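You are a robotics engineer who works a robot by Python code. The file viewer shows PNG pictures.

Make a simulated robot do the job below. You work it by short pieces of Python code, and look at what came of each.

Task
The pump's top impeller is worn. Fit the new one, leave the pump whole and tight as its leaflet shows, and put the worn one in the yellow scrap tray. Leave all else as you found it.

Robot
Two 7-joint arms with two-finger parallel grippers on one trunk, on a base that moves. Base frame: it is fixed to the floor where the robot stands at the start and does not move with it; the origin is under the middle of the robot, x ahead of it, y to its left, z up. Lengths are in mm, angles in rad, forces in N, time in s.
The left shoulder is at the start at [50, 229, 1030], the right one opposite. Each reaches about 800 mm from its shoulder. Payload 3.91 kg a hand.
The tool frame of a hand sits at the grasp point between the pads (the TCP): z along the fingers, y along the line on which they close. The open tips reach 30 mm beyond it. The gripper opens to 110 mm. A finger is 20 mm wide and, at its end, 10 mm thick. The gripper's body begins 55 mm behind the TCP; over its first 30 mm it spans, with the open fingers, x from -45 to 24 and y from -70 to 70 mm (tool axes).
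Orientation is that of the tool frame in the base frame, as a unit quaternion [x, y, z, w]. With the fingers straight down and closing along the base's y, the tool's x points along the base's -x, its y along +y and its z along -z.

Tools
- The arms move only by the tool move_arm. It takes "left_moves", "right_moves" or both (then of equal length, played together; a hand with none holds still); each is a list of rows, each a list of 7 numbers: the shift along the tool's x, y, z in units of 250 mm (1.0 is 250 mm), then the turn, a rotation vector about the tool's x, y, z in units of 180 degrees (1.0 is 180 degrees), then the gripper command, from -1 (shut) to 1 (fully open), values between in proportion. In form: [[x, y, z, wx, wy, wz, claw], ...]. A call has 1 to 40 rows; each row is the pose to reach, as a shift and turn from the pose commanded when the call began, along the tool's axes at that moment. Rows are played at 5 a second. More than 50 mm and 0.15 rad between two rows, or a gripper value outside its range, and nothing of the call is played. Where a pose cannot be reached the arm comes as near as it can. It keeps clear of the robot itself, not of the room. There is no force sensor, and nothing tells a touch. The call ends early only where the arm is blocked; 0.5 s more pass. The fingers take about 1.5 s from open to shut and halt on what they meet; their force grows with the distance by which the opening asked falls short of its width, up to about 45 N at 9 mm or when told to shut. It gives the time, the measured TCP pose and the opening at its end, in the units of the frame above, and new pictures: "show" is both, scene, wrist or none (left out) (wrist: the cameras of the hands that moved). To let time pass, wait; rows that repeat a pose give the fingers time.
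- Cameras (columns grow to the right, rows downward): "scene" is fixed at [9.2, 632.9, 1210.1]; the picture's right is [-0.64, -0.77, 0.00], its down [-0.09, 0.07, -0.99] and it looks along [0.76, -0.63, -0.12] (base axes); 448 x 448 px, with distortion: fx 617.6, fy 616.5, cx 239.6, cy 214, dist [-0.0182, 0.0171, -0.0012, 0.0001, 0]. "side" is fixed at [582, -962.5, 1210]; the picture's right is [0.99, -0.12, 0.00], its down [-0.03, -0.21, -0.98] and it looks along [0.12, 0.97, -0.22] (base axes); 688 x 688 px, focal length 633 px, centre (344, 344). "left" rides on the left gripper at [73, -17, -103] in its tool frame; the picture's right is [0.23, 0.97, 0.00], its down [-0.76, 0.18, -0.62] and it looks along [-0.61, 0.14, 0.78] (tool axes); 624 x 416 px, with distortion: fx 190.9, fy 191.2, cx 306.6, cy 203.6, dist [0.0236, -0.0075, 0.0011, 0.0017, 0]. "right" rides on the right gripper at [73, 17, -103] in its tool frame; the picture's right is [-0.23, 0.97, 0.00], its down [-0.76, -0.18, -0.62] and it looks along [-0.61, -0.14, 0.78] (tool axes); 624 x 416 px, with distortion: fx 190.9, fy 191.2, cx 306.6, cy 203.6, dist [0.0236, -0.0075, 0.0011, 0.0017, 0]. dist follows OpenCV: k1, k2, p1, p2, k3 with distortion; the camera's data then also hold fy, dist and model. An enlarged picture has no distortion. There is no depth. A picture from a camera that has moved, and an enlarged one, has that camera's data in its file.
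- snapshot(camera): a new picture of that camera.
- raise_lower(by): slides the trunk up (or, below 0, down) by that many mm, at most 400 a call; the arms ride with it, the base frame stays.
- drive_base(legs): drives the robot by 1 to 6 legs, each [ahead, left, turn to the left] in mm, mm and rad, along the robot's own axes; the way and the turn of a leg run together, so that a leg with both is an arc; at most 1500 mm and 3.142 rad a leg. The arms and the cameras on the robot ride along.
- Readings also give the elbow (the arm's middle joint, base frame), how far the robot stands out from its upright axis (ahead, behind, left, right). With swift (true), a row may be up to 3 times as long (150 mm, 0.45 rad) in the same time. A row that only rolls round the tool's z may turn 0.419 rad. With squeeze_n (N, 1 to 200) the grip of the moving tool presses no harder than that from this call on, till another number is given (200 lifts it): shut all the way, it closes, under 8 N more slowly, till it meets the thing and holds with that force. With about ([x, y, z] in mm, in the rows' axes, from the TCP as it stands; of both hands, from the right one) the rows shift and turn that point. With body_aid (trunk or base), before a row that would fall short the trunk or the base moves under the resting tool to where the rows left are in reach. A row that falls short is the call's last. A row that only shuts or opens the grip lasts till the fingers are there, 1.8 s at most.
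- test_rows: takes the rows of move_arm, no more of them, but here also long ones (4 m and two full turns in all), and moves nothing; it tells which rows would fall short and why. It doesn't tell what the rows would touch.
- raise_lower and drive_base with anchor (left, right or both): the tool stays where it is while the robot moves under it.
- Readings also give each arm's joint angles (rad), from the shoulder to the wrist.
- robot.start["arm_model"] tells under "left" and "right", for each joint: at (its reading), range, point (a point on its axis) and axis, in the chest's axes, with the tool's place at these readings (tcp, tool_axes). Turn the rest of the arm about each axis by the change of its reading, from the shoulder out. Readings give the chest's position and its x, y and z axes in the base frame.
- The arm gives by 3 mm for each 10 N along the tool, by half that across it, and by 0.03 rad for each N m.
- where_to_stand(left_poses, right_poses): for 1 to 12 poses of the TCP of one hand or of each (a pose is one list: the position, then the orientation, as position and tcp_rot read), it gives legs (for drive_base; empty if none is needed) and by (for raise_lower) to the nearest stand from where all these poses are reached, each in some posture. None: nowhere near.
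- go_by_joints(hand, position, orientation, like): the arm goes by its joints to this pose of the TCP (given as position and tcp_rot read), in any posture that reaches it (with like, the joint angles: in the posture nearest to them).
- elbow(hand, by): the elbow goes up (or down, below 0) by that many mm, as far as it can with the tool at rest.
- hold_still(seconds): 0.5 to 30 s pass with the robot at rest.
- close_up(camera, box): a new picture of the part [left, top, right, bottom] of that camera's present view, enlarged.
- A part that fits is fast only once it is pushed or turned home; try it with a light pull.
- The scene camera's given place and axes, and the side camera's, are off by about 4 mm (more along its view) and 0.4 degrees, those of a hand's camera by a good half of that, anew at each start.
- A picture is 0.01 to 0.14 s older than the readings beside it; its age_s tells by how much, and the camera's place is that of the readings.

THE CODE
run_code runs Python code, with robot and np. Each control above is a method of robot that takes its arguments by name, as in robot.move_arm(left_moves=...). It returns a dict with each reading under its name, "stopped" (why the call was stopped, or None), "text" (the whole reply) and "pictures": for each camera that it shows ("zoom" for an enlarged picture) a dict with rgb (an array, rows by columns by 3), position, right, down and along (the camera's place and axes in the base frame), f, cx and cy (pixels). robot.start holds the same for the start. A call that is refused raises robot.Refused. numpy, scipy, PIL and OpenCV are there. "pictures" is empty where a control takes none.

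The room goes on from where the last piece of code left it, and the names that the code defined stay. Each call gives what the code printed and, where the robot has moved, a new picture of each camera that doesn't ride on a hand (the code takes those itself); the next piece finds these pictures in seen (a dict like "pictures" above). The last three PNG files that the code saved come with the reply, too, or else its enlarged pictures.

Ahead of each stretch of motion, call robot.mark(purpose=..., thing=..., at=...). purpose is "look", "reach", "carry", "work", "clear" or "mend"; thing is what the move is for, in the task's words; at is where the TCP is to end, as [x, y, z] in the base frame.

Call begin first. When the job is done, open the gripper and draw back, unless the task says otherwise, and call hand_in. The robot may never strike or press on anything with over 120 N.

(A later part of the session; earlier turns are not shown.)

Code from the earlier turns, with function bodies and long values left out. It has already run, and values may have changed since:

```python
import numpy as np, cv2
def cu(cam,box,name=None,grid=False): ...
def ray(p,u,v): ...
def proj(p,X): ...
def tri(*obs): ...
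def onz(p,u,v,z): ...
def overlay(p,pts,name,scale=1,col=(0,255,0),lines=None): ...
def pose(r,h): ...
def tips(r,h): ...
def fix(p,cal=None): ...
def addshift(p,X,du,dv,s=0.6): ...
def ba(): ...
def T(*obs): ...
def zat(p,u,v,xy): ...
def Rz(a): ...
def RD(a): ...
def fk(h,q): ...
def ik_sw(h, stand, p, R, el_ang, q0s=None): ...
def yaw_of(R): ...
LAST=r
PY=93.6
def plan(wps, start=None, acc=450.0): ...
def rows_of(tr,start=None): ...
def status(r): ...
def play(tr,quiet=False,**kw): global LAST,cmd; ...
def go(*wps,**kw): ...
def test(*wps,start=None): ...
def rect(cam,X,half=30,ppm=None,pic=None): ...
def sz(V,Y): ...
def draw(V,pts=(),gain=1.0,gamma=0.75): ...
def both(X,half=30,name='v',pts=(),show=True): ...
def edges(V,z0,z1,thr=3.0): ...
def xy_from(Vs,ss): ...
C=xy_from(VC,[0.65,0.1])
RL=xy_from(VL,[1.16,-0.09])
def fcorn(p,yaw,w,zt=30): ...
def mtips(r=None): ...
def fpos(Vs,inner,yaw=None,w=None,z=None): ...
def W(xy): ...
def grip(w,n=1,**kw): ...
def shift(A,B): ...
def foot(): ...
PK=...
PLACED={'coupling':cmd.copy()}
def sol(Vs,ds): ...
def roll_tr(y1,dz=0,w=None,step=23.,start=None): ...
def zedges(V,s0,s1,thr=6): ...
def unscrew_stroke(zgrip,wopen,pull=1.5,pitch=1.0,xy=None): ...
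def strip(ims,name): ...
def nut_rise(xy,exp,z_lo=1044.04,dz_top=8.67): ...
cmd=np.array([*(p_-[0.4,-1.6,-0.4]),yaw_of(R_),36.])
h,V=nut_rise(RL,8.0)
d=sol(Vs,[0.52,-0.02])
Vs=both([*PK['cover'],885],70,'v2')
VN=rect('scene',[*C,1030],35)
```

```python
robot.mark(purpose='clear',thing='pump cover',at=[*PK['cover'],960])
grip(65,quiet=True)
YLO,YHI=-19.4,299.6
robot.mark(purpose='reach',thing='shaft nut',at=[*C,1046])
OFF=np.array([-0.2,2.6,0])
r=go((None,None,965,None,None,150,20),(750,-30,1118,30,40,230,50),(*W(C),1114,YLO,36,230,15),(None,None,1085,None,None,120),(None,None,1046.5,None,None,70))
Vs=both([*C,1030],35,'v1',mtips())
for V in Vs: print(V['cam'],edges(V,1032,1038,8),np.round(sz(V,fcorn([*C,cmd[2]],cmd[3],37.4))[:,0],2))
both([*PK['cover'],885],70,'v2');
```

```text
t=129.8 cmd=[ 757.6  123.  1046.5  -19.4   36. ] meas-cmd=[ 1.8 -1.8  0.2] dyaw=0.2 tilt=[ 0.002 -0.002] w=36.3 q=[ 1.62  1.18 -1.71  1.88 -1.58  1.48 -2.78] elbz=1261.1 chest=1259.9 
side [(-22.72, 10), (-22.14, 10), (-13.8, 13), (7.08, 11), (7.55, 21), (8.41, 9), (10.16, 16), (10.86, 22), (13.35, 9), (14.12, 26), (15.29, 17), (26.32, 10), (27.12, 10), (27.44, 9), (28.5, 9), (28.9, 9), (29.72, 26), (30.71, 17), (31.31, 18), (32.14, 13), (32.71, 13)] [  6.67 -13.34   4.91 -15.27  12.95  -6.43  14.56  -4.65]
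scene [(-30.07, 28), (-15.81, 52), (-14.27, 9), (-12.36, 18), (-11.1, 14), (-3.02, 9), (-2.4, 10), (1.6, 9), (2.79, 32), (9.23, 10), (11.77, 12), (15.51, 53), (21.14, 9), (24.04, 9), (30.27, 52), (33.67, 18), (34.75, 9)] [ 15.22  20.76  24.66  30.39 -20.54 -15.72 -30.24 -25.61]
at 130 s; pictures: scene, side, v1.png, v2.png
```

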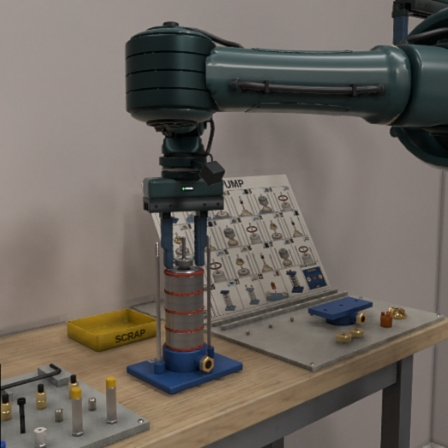

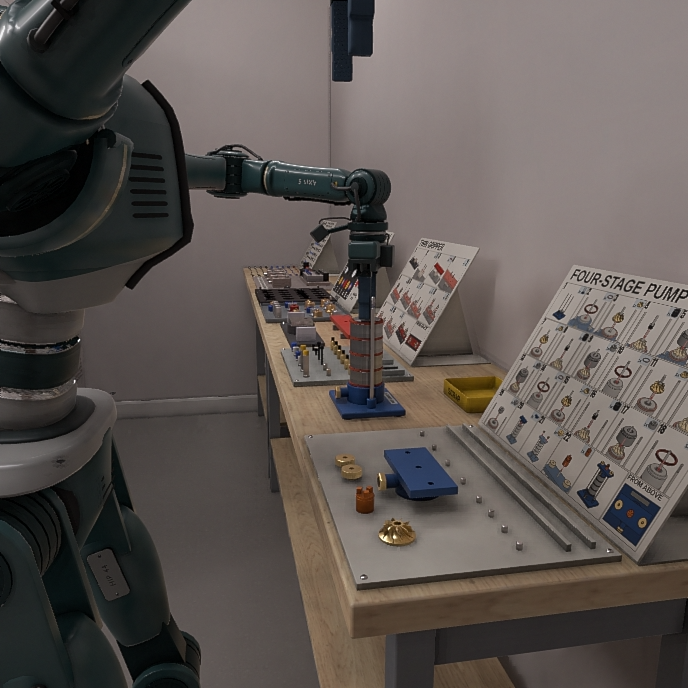

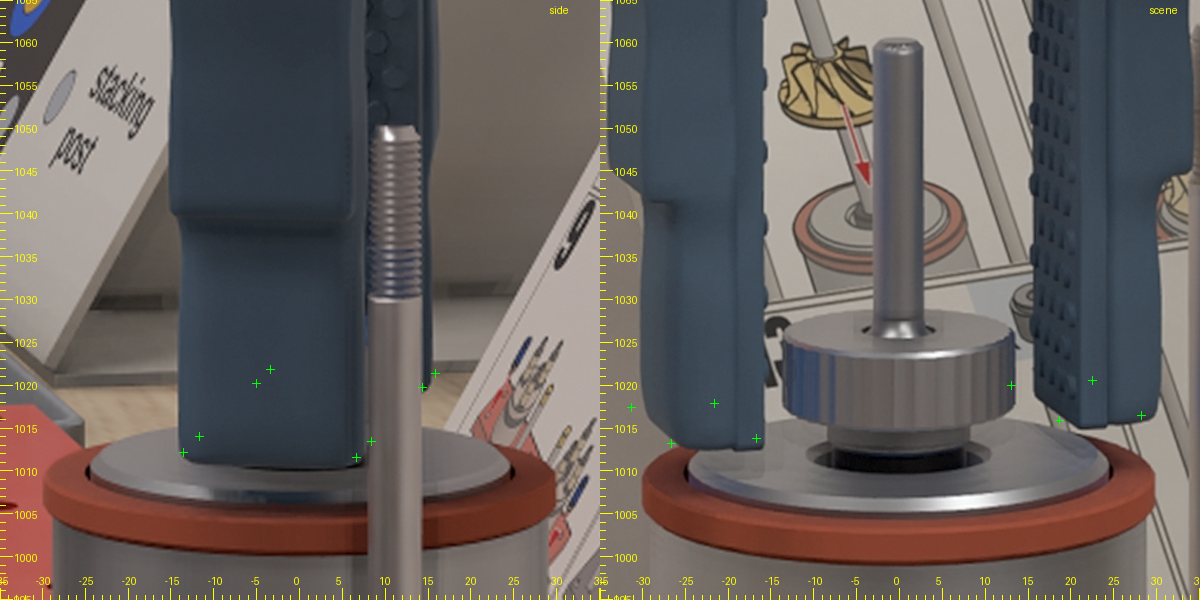

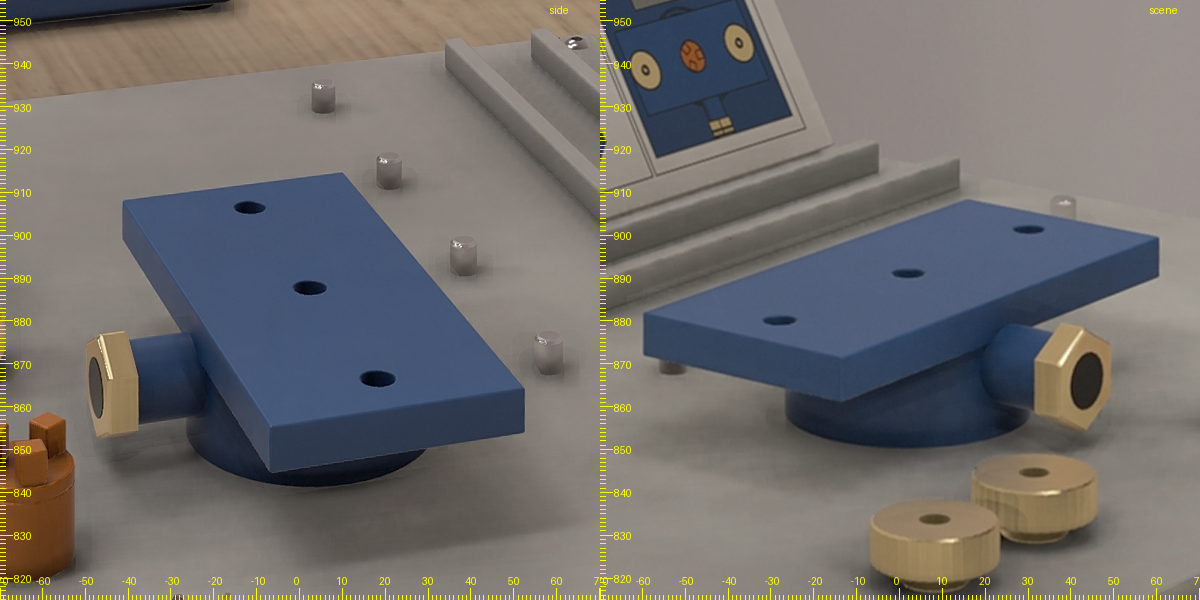

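```python
d=sol(Vs,[1.0,0.1]); print(d)
VN0=rect('scene',[*C,1022],20); print(zedges(VN0,-3,3))
robot.mark(purpose='work',thing='shaft nut',at=[*C,1051])
q=cmd.copy(); q[:2]-=0.75*d; q[4]=0
play(np.vstack([q,roll_tr(YHI,1.1,start=q)])); turnsS=(YHI-YLO)/360; ZG=1046.5
Vs=both([*C,1022],20,'v1'); foot()
for V in Vs: print(zedges(V,-3,3))
```

```text
[ 0.89374285 -0.73404862]
[(1027.37, -17), (1026.63, -9), (1025.97, -14), (1025.5, 47), (1025.03, -6), (1023.77, -48), (1023.1, 53), (1014.63, 27), (1013.3, -19), (1012.63, -9), (1012.1, 41), (1009.63, -42), (1006.77, -68), (1005.23, 80), (1004.3, -25), (1003.3, -10), (1002.63, 15)]
t=133.6 cmd=[ 756.9  123.5 1047.6  299.6    0. ] meas-cmd=[ 1.5 -2.3 -0.2] dyaw=-0.1 tilt=[-0.001 -0.002] w=24.0 q=[ 1.61  1.18 -1.7   1.89 -1.58  1.48  2.78] elbz=1263.8 chest=1262.8 
foot shift (s,z): [(0.01, 0.01, 1.0), (-0.04, -0.0, 0.999)]
[(1028.63, 7), (1026.77, -21), (1025.3, 9), (1016.23, 14), (1014.37, -12), (1013.5, 34), (1012.97, -10), (1012.37, 14), (1009.9, -31), (1007.63, -54), (1006.17, 69), (1005.17, -20), (1003.83, 11)]
[(1028.5, 6), (1027.97, 15), (1027.37, -28), (1026.97, -16), (1026.5, 17), (1024.83, -21), (1024.23, 24), (1015.7, 27), (1014.37, -22), (1013.7, -9), (1013.17, 45), (1012.23, -6), (1009.63, -43), (1006.77, -66), (1005.23, 75), (1004.3, -25), (1003.3, -11), (1002.63, 12)]
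at 134 s; pictures: scene, side, v1.png
```

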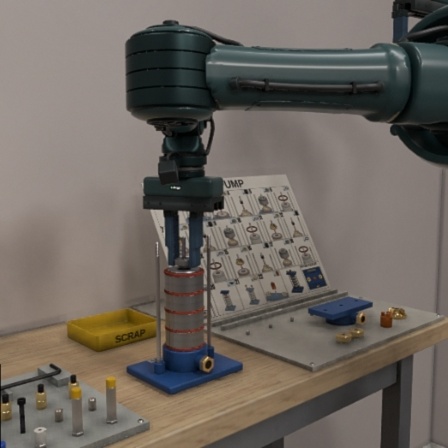

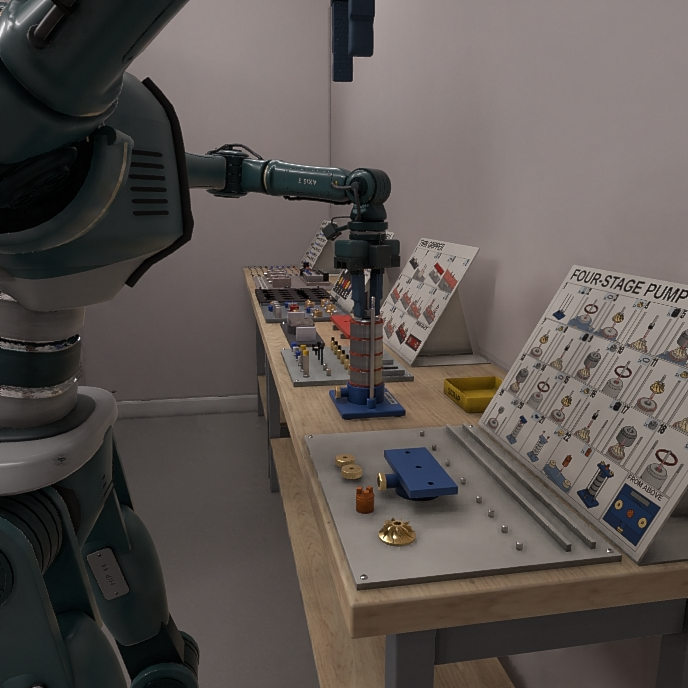

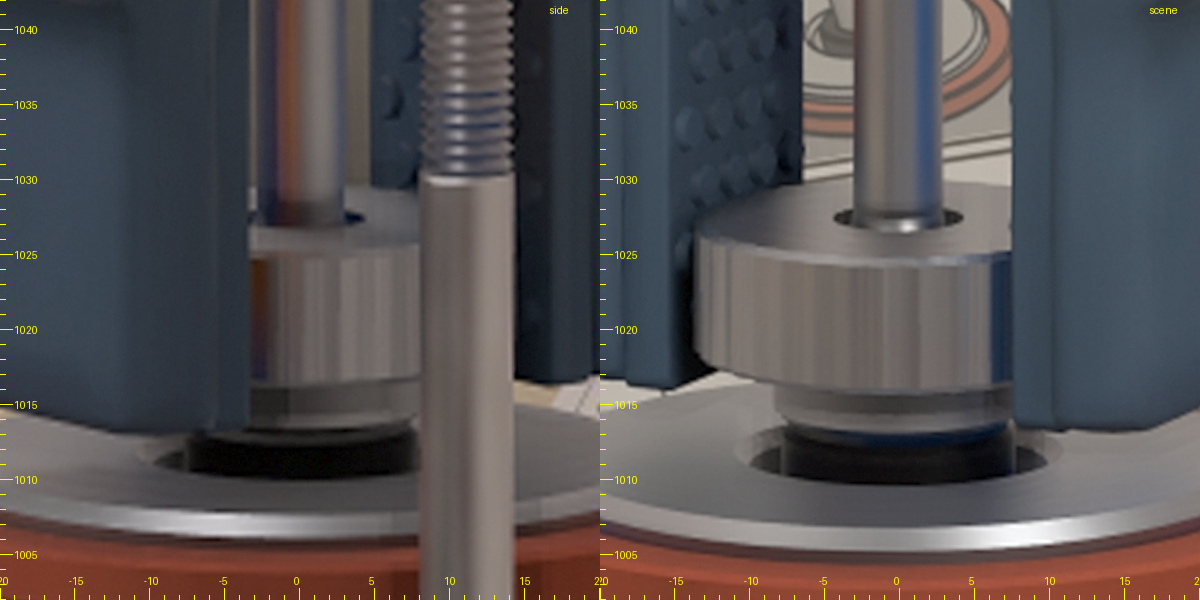

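```python
def snut_rise(exp):
    V=rect('scene',[*C,1020+exp],20); E=zedges(V,-3,3,6); cands=[]
    for z,g in E:
        if g>8 and -1.5<z-1014.63-exp<4:
            s=[abs(g2) for z2,g2 in E if abs(z2-z-8.5)<0.2 or abs(z2-z-9.13)<0.2]
            if s: cands.append((g+sum(s),z-1014.63))
    return (round(max(cands)[1],2) if cands else None),V
for k in range(6):
    r=unscrew_stroke(ZG+1.25*turnsS,34,pull=1.5 if turnsS>1.5 else 0,pitch=1.25); turnsS+=(YHI-YLO)/360
    h,V=snut_rise(1.25*turnsS); print(round(turnsS,2),round(1.25*turnsS,2),h)
    if h is None or abs(h-1.25*turnsS)>0.35: break
Vs=both([*C,1025],22,'v1'); foot()
```

```text
t=141.4 cmd=[ 756.9  123.5 1048.7  299.6    0. ] meas-cmd=[ 0.  -1.3  0.1] dyaw=0.1 tilt=[-0.001  0.003] w=24.0 q=[ 1.6   1.18 -1.69  1.89 -1.59  1.48  2.79] elbz=1263.8 chest=1263.2 
1.77 2.22 2.15
t=149.0 cmd=[ 756.9  123.5 1051.3  299.6    0. ] meas-cmd=[ 1.  -1.6 -1.9] dyaw=0.1 tilt=[-0.002  0.004] w=24.0 q=[ 1.61  1.18 -1.69  1.89 -1.59  1.49  2.79] elbz=1263.8 chest=1262.8 
2.66 3.32 3.39
t=156.6 cmd=[ 756.9  123.5 1052.4  299.6    0. ] meas-cmd=[ 0.2 -0.7 -1.1] dyaw=0.1 tilt=[0. 0.] w=24.0 q=[ 1.59  1.18 -1.66  1.89 -1.59  1.5   2.79] elbz=1264.1 chest=1263.1 
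3.54 4.43 4.37
t=164.2 cmd=[ 756.9  123.5 1053.5  299.6    0. ] meas-cmd=[ 0.9  0.1 -0. ] dyaw=-0.0 tilt=[0.001 0.002] w=24.0 q=[ 1.62  1.19 -1.68  1.89 -1.58  1.5   2.79] elbz=1264.6 chest=1261.6 
4.43 5.54 7.07
foot shift (s,z): [(-0.01, 0.02, 0.999), (-0.04, -0.01, 0.999)]
at 164 s; pictures: scene, side, v1.png
```

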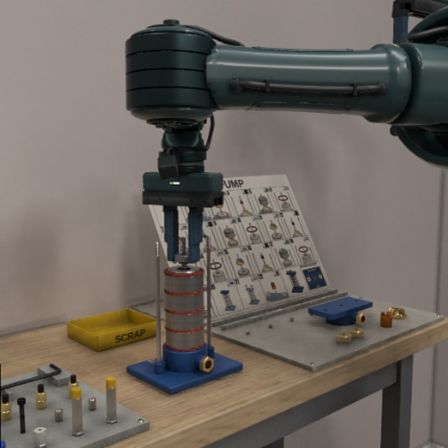

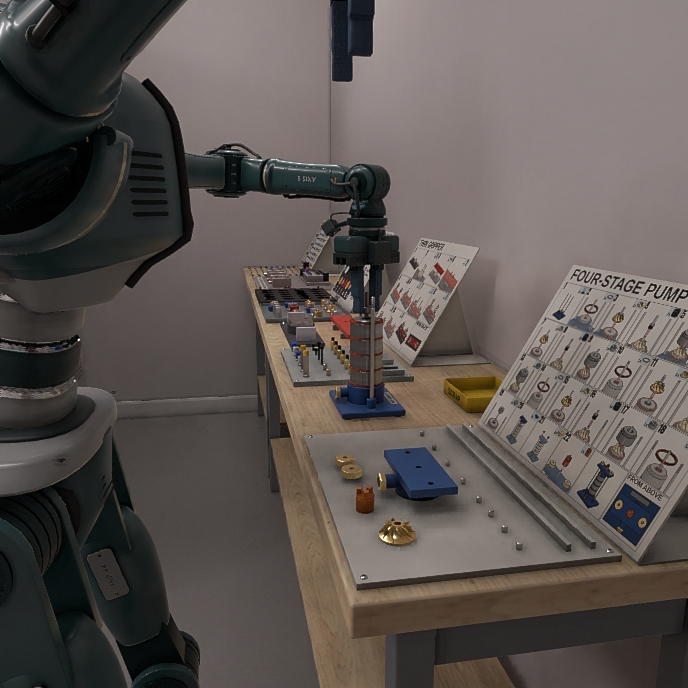

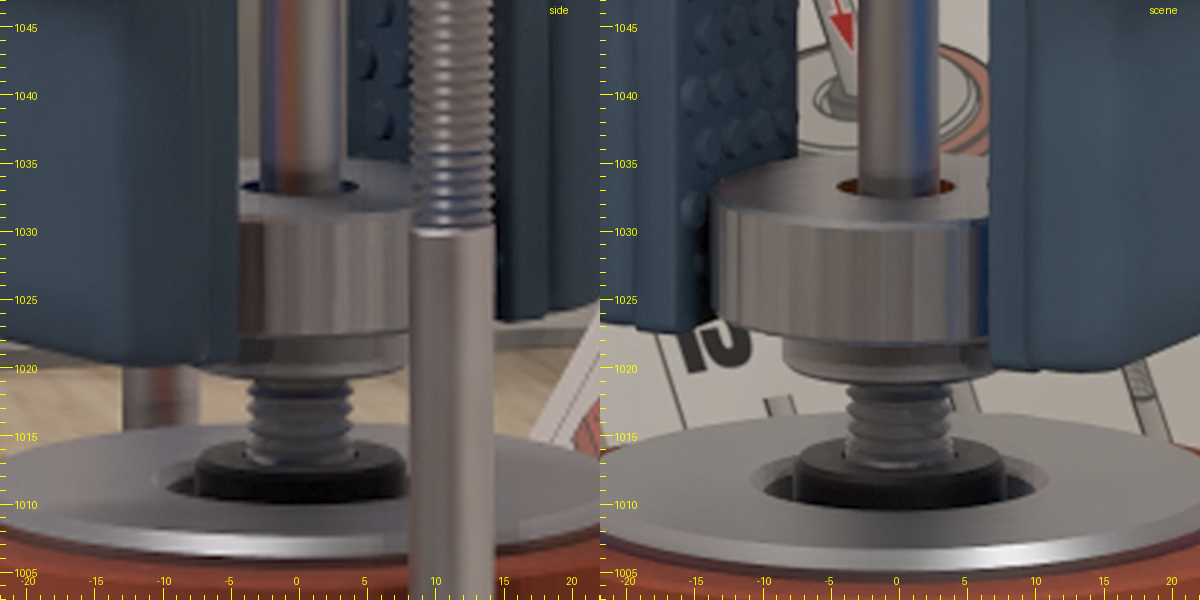

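```python
robot.mark(purpose='carry',thing='shaft nut',at=[*PK['snut'],890])
SNUT_CMD=cmd.copy()
r=go((None,None,1065,None,None,30),(None,None,1096,None,None,55),(None,None,1118,None,None,120,10),(735,-10,1110,205,None,230,45),(*PK['snut'],925,PY,None,230,20),(None,None,897,None,None,100),(None,None,890,None,None,30))
PLACED['snut']=cmd.copy()
robot.mark(purpose='clear',thing='shaft nut',at=[*PK['snut'],935])
grip(38,quiet=True)
robot.mark(purpose='reach',thing='top casing with its ring',at=[*C,1016])
OFF=np.array([-0.5,2.8,0])
r=go((None,None,945,None,None,150,20),(730,-15,1118,PY,72,230,45),(*W(C),1114,PY,72,230,15),(None,None,1060,None,None,120),(None,None,1016.5,None,None,70))
Vs=both([*C,1015],50,'v1',mtips())
for V in Vs: print(V['cam'],edges(V,1030,1040,10),np.round(sz(V,fcorn([*C,cmd[2]],cmd[3],LAST['left_grip_width']+1.4))[:,0],2))
```

```text
t=171.2 cmd=[ 682.  -115.   890.    93.6    0. ] meas-cmd=[ 0.4 -1.3  0.3] dyaw=-0.1 tilt=[0.004 0.004] w=24.0 q=[ 1.32  0.53 -1.91  1.95 -1.96  1.23  0.01] elbz=1187.6 chest=1261.9 
t=175.5 cmd=[ 757.3  123.2 1016.5   93.6   72. ] meas-cmd=[ 1.6 -1.2 -0.2] dyaw=-0.1 tilt=[0.007 0.004] w=72.0 q=[ 1.59  1.17 -1.77  1.88 -1.63  1.39 -0.81] elbz=1258.3 chest=1263.5 
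side [(-34.23, 63), (-7.29, 38), (-2.93, 12), (3.06, 13), (10.25, 17), (10.97, 23), (30.82, 11), (31.48, 13), (33.53, 59)] [ 33.02  38.06  42.53  47.73 -37.95 -34.12 -47.78 -44.12]
scene [(-38.85, 17), (-38.19, 16), (-36.35, 13), (-14.09, 86), (-12.41, 19), (-10.97, 12), (2.83, 30), (15.61, 59), (40.73, 46)] [-29.74 -14.19 -35.45 -19.95  15.33  31.28  21.94  37.93]
at 175 s; pictures: scene, side, v1.png
```

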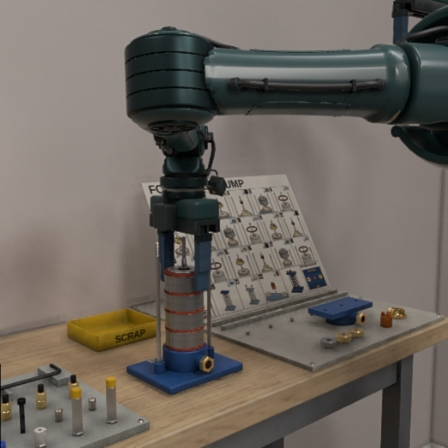

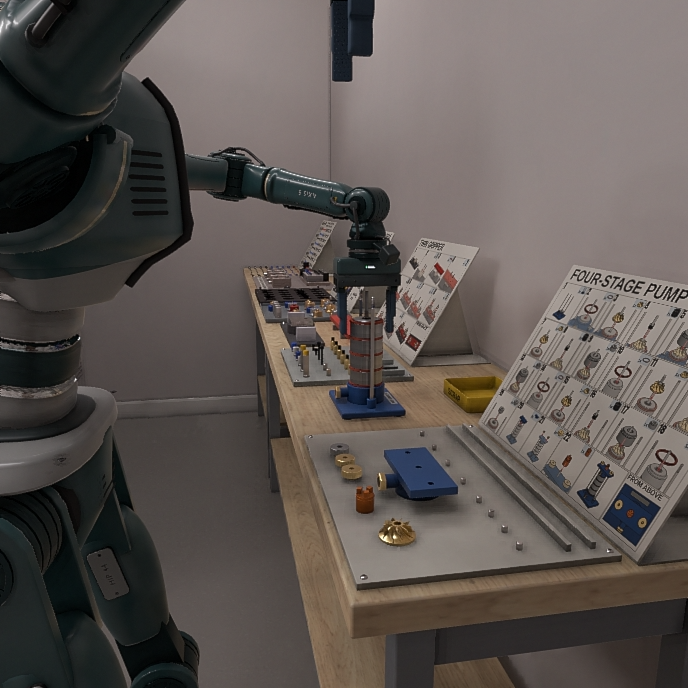

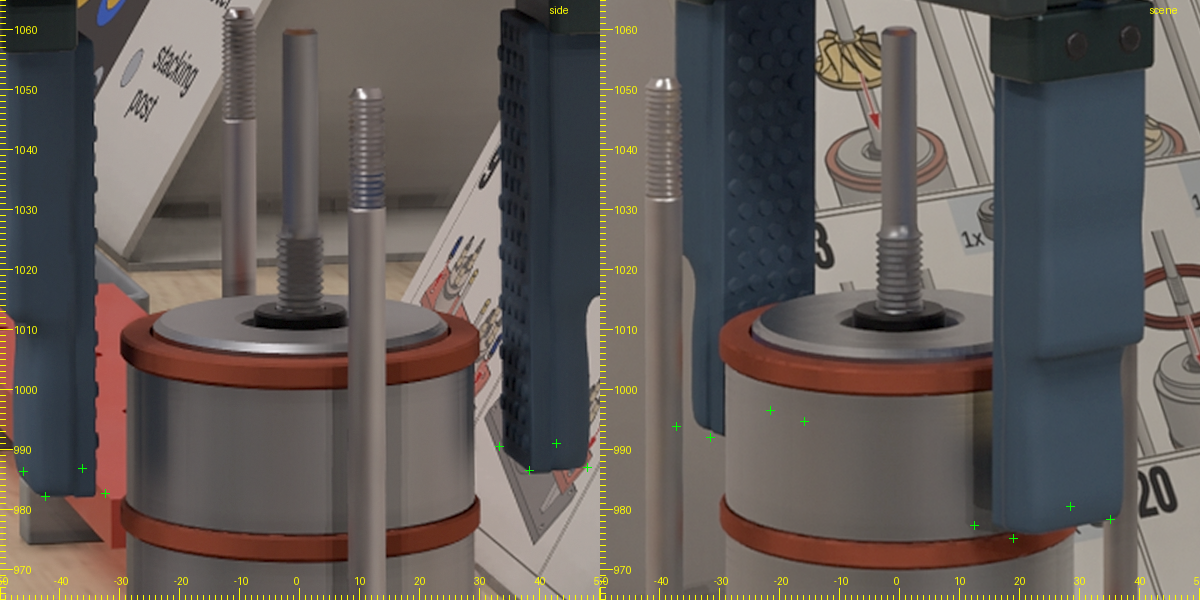

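```python
robot.mark(purpose='carry',thing='top casing with its ring',at=[*PK['casing'],893])
q=cmd.copy(); q[1]+=0.3; q[4]=0; play(q); CASING_CMD=cmd.copy()
go((None,None,1025.5,None,None,25))
Vs=both([*C,1000],40,'v1'); foot()
```

```text
t=176.5 cmd=[ 757.3  123.5 1016.5   93.6    0. ] meas-cmd=[-0.8 -1.   0.6] dyaw=-0.1 tilt=[0.006 0.003] w=58.5 q=[ 1.59  1.17 -1.77  1.88 -1.63  1.39 -0.81] elbz=1260.8 chest=1263.5 
t=177.4 cmd=[ 757.3  123.5 1025.5   93.6    0. ] meas-cmd=[-1.1 -1.  -0.8] dyaw=-0.1 tilt=[0.006 0.003] w=58.5 q=[ 1.6   1.18 -1.76  1.89 -1.62  1.41 -0.81] elbz=1261.8 chest=1263.4 
foot shift (s,z): [(-0.0, 0.01, 1.0), (-0.05, -0.01, 0.999)]
at 177 s; pictures: scene, side, v1.png
```

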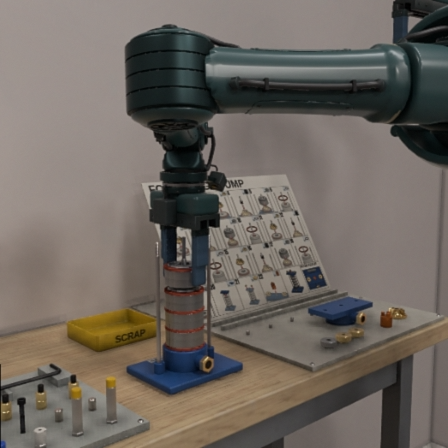

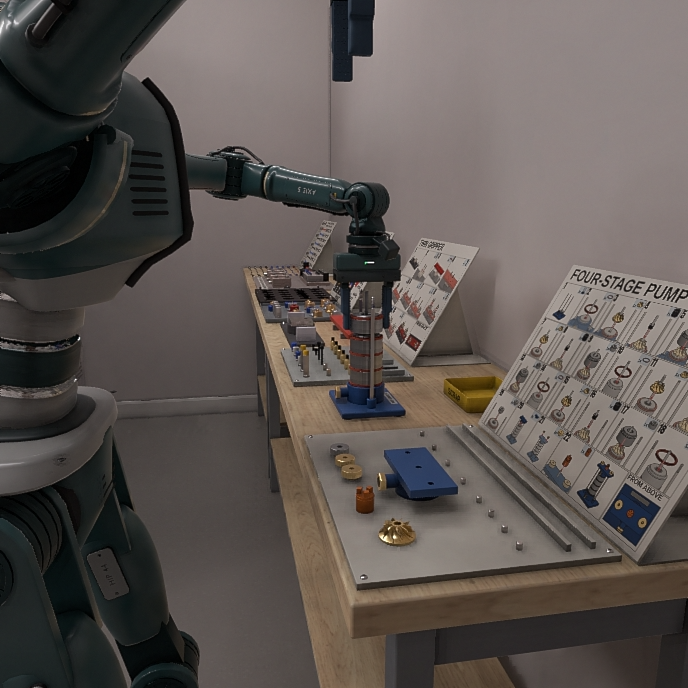

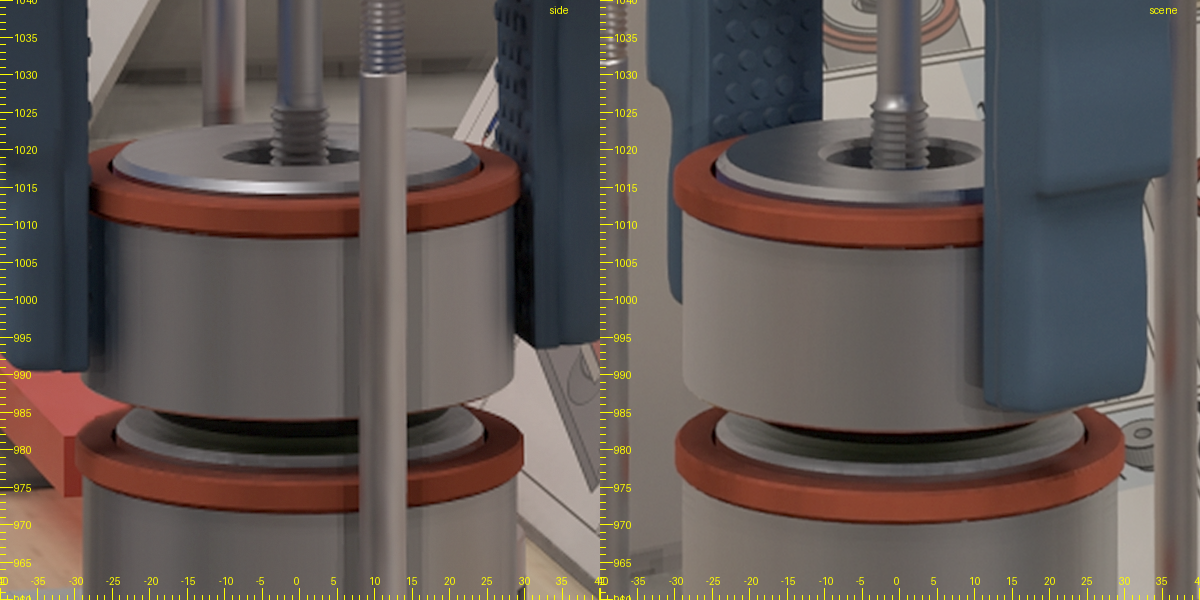

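```python
E0=zedges(Vs[0],-3,3,10); print(E0)
go((None,None,1080,None,None,55))
Vs=both([*C,1054.5],40,'v1'); print([(round(z-54.5,2),g) for z,g in zedges(Vs[0],-3,3,10)])
VI=both([*C,1000],28,'v2')
```

```text
[(1025.27, 20), (1017.8, -36), (1015.67, -50), (1014.2, 101), (1013.4, -34), (1011.93, 10), (1008.87, 24), (1008.07, -38), (983.93, 35), (979.27, -36), (977.67, 21), (976.73, -14), (975.8, -15), (975.27, 10), (972.07, 17), (971.4, -36)]
t=179.0 cmd=[ 757.3  123.5 1080.    93.6    0. ] meas-cmd=[-0.6 -1.5 -0.7] dyaw=-0.1 tilt=[0.006 0.003] w=58.5 q=[ 1.68  1.19 -1.68  1.9  -1.54  1.55 -0.81] elbz=1273.2 chest=1263.5 
[(1039.4, -10), (1035.4, 11), (1031.93, -12), (1023.0, 13), (1021.4, 46), (1020.33, 10), (1018.73, -60), (1015.8, 73), (1015.0, -36), (1013.8, 13), (1010.73, 17), (1009.8, -18), (983.67, -10), (971.53, 11), (970.87, 17), (960.73, 15)]
at 179 s; pictures: scene, side, v1.png, v2.png
```

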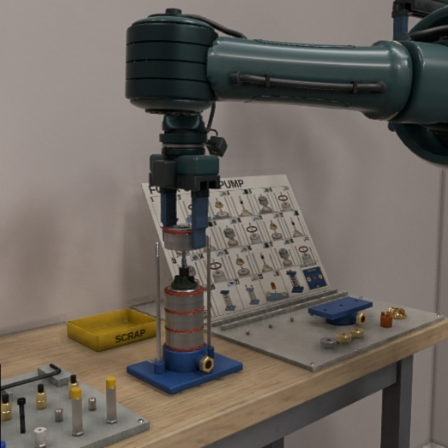

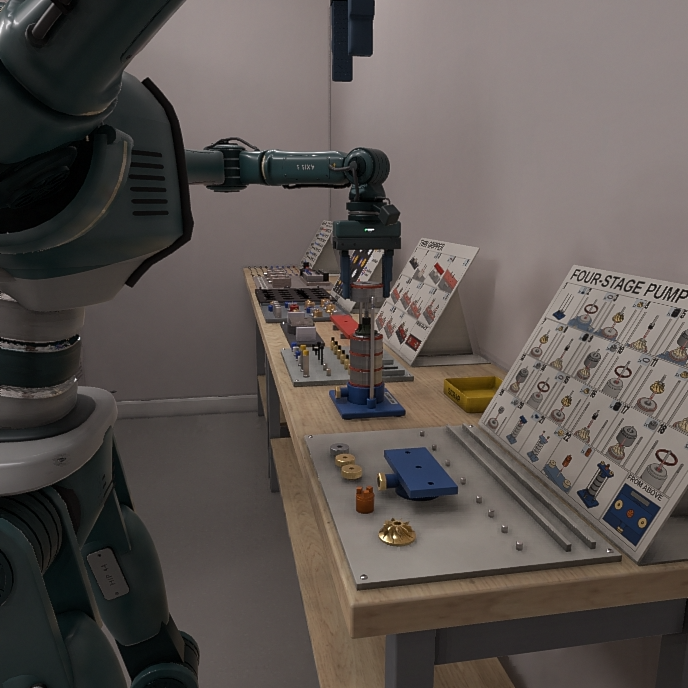

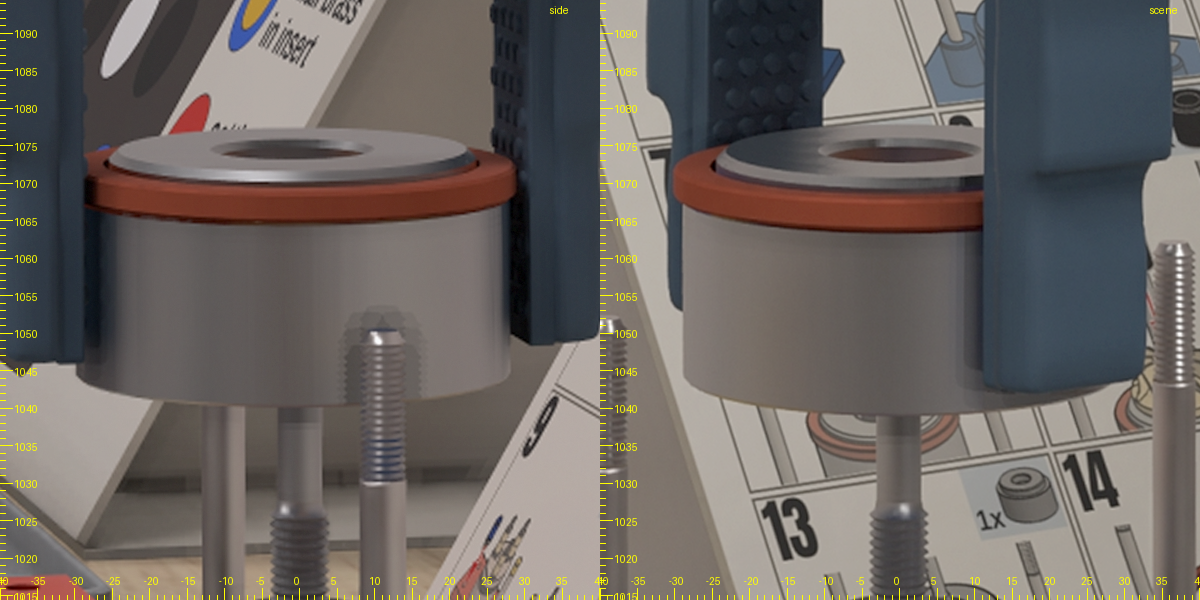

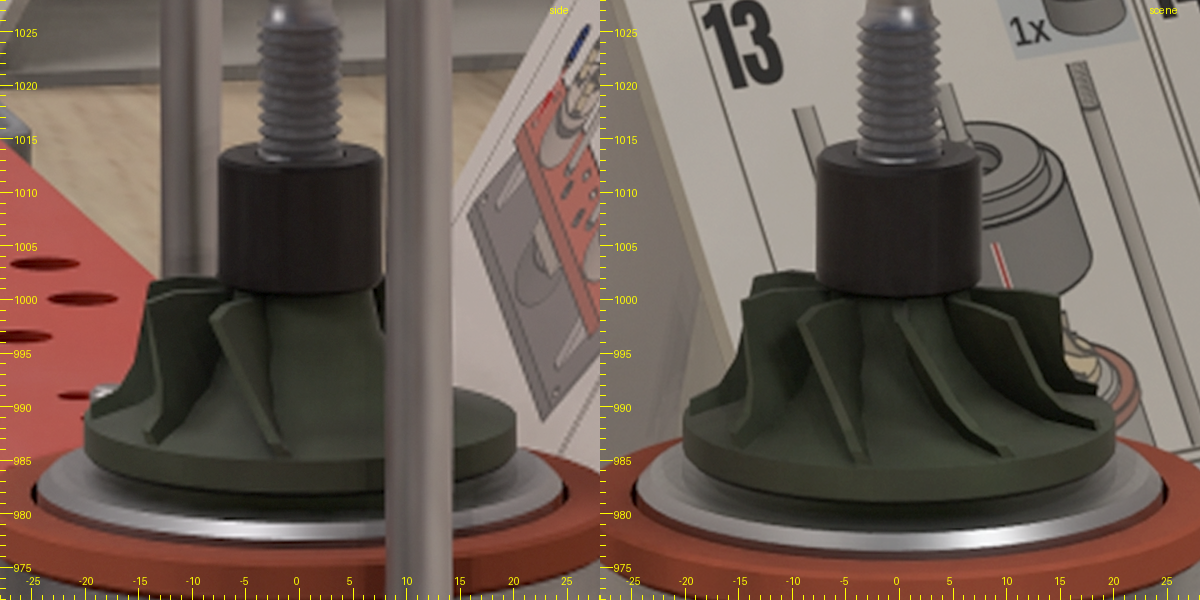

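```python
r=play(plan([(None,None,1100,None,None,60),(None,None,1120,None,None,100,12),(760,-10,1114,None,None,180,45),(*PK['casing'],935,None,None,180,25),(None,None,902,None,None,90),(None,None,893,None,None,30)],acc=300))
PLACED['casing']=cmd.copy()
robot.mark(purpose='clear',thing='top casing with its ring',at=[*PK['casing'],945])
grip(70,quiet=True)
robot.mark(purpose='reach',thing='spacer',at=[*C,1034])
r=go((None,None,955,None,None,150,20),(755,-15,1118,PY,30,230,45),(*W(C),1114,PY,26,230,15),(None,None,1070,None,None,120),(None,None,1034,None,None,70))
Vs=both([*C,1015],30,'v1',mtips())
for V in Vs: print(V['cam'],edges(V,1030,1040,10),np.round(sz(V,fcorn([*C,cmd[2]],cmd[3],LAST['left_grip_width']+1.4))[:,0],2))
both([*PK['casing'],875],40,'v2');
```

```text
t=182.6 cmd=[ 762.  -115.   893.    93.6    0. ] meas-cmd=[-0.3  0.   0.2] dyaw=-0.1 tilt=[0.006 0.003] w=58.5 q=[ 1.34  0.47 -1.86  1.66 -1.83  1.21 -0.25] elbz=1193.9 chest=1264.4 
t=186.7 cmd=[ 757.3  123.2 1034.    93.6   26. ] meas-cmd=[-0.1 -0.2  0.6] dyaw=0.2 tilt=[ 0.    -0.003] w=26.4 q=[ 1.59  1.18 -1.72  1.88 -1.6   1.44 -0.81] elbz=1264.4 chest=1262.6 
side [(-29.55, 50), (-25.8, 10), (-11.73, 20), (-9.16, 15), (-7.33, 37), (-2.96, 13), (1.97, 14), (10.17, 15), (10.89, 22), (14.08, 30), (29.46, 47)] [ 11.2   15.87  20.8   25.63 -15.68 -11.46 -25.42 -21.37]
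scene [(-24.83, 30), (-21.41, 20), (-3.16, 36), (-2.48, 11), (-1.09, 21), (0.84, 16), (2.12, 13), (25.62, 26), (26.1, 15), (27.29, 11), (27.86, 12), (28.57, 14)] [-16.35  -0.68 -22.29  -6.67   0.7   16.53   7.04  22.92]
at 187 s; pictures: scene, side, v1.png, v2.png
```

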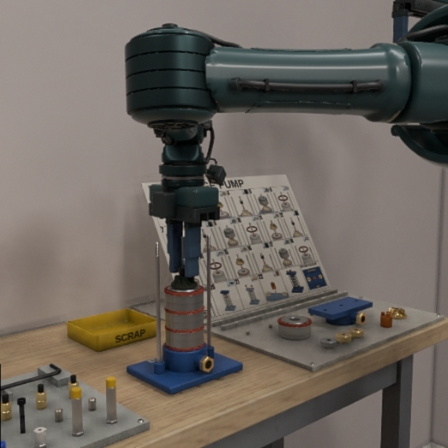

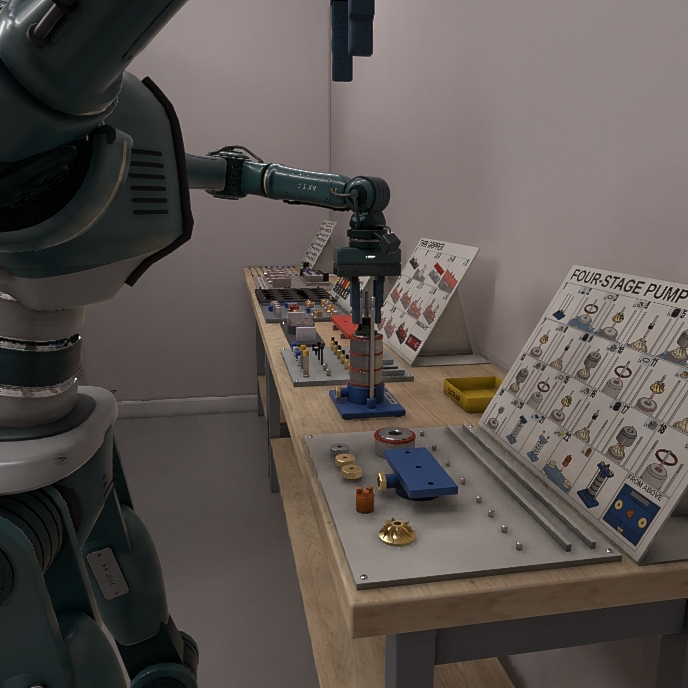

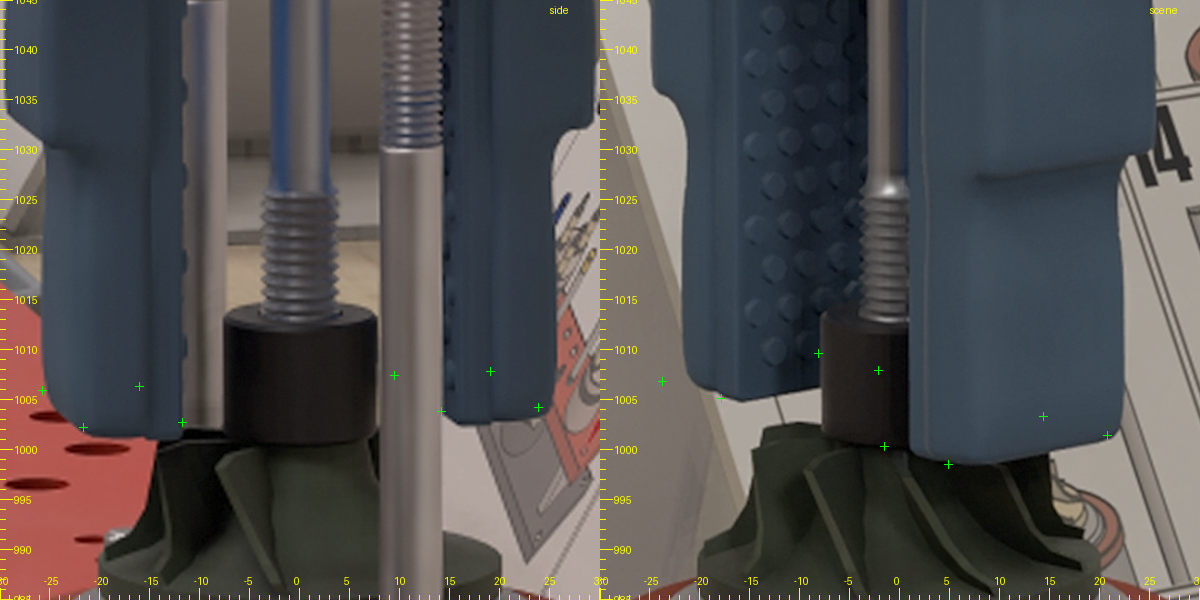

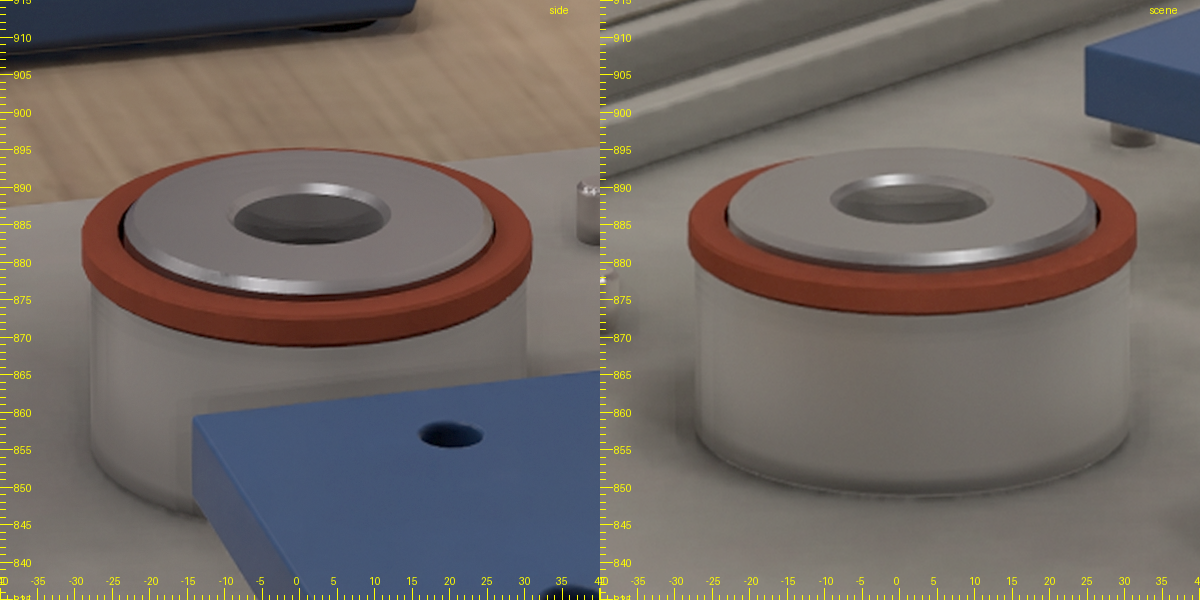

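```python
robot.mark(purpose='carry',thing='spacer',at=[*PK['spacer'],890])
q=cmd.copy(); q[1]+=0.3; q[4]=0; play(q,squeeze_n=22); SPACER_CMD=cmd.copy()
go((None,None,1052,None,None,30))
Vs=both([*C,1008],30,'v3')
ok=[z for z,g in zedges(Vs[0],-3,3,10)]; print(zedges(Vs[0],-3,3,10))
```

```text
t=187.6 cmd=[ 757.3  123.5 1034.    93.6    0. ] meas-cmd=[ 0.2 -0.1  0.5] dyaw=0.0 tilt=[ 0.    -0.003] w=14.1 q=[ 1.59  1.18 -1.71  1.88 -1.6   1.44 -0.81] elbz=1262.9 chest=1262.6 
t=188.8 cmd=[ 757.3  123.5 1052.    93.6    0. ] meas-cmd=[ 0.  -0.1  0.5] dyaw=0.2 tilt=[-0.001 -0.001] w=14.1 q=[ 1.66  1.18 -1.75  1.89 -1.56  1.47 -0.81] elbz=1270.8 chest=1262.0 
[(1017.75, -22), (1017.15, 13), (1016.55, -10), (1013.35, -40), (982.05, 13), (979.15, -104)]
at 189 s; pictures: scene, side, v3.png
```

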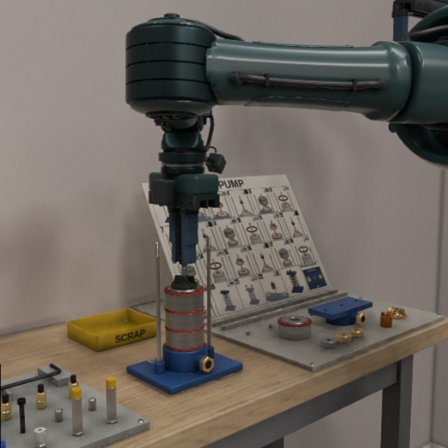

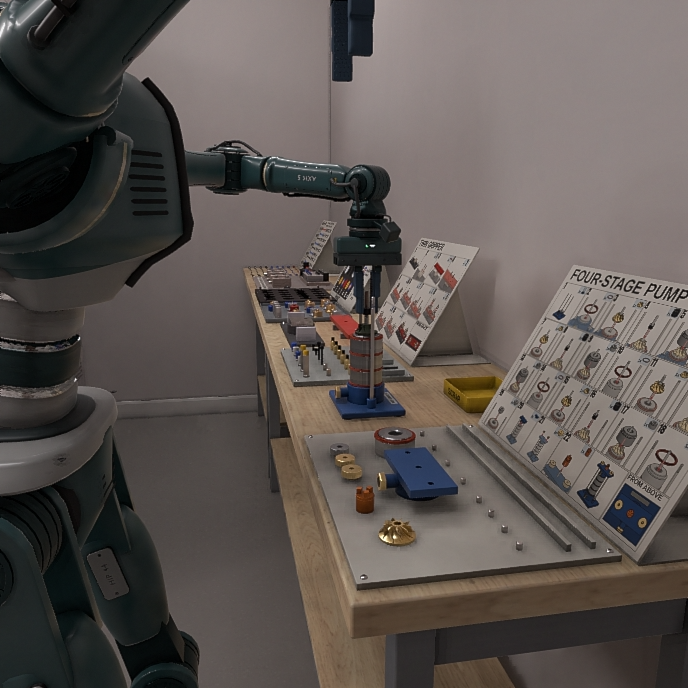

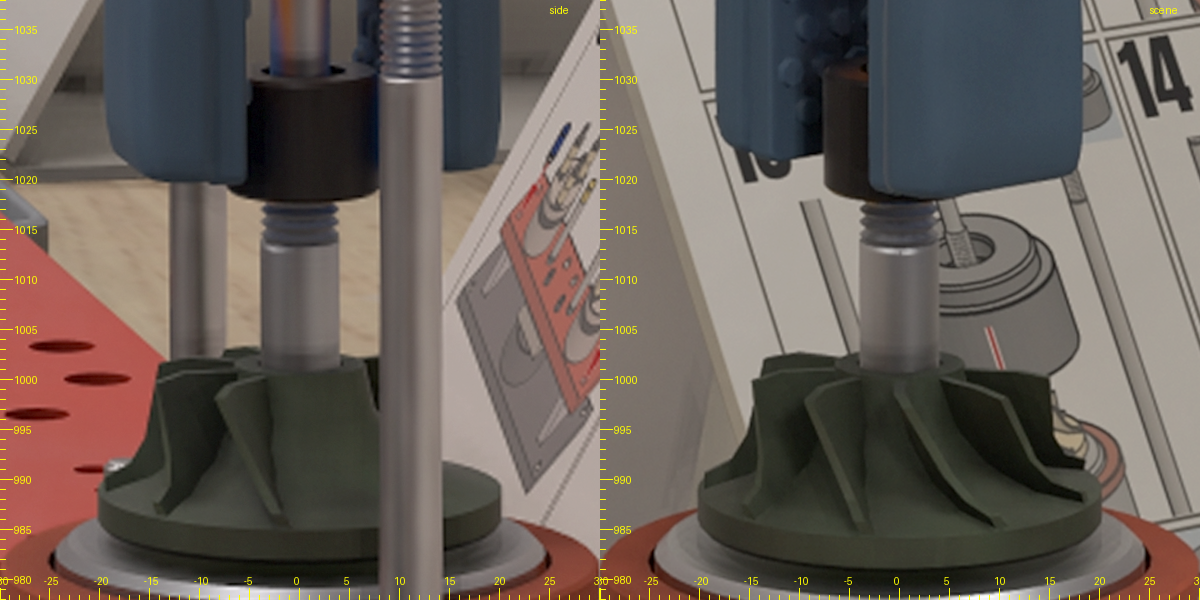

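```python
r=go((None,None,1097,None,None,60),(None,None,1118,None,None,120,10),(728,0,1110,None,None,230,45),(*PK['spacer'],925,PY,None,230,20),(None,None,897,None,None,100),(None,None,890.2,None,None,30))
PLACED['spacer']=cmd.copy()
robot.mark(purpose='clear',thing='spacer',at=[*PK['spacer'],935])
grip(26,quiet=True)
robot.mark(purpose='reach',thing='worn impeller',at=[*C,1015.5])
r=go((None,None,945,None,None,150,20),(722,-5,1118,PY,52,230,45),(*W(C),1114,PY,52,230,15),(None,None,1060,None,None,120),(None,None,1015.8,None,None,70))
Vs=both([*C,1000],42,'v1',mtips())
for V in Vs: print(V['cam'],edges(V,1015,1025,10),np.round(sz(V,fcorn([*C,cmd[2]],cmd[3],LAST['left_grip_width']+1.4))[:,0],2))
both([*PK['spacer'],865],20,'v2');
test((None,None,1120),(955,105,1120),(None,None,887))
```

```text
t=192.1 cmd=[680.  -72.  890.2  93.6   0. ] meas-cmd=[-2.1 -2.3  0.2] dyaw=0.0 tilt=[ 0.    -0.003] w=14.1 q=[ 1.31  0.68 -1.91  2.02 -2.    1.22 -0.06] elbz=1189.0 chest=1262.0 
t=196.0 cmd=[ 757.3  123.2 1015.8   93.6   52. ] meas-cmd=[-0.4  0.6 -0.3] dyaw=0.0 tilt=[ 0.    -0.003] w=52.1 q=[ 1.56  1.18 -1.74  1.87 -1.63  1.39 -0.81] elbz=1258.3 chest=1263.9 
side [(-24.9, 28), (-12.98, 38), (-11.06, 10), (-8.52, 11), (-3.68, 20), (-2.38, 10), (3.62, 22), (7.97, 35), (11.81, 13), (22.73, 52), (41.08, 83)] [ 23.52  28.4   33.07  38.11 -28.21 -24.2  -38.   -34.17]
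scene [(-36.25, 29), (-33.39, 16), (-9.75, 89), (-3.75, 54), (3.53, 25), (7.81, 82), (9.16, 10), (32.75, 51), (33.85, 35), (34.65, 10), (39.52, 28)] [-23.96  -8.35 -29.77 -14.22   8.87  24.77  15.36  31.31]
19 every row is in reach
at 196 s; pictures: scene, side, v1.png, v2.png
```

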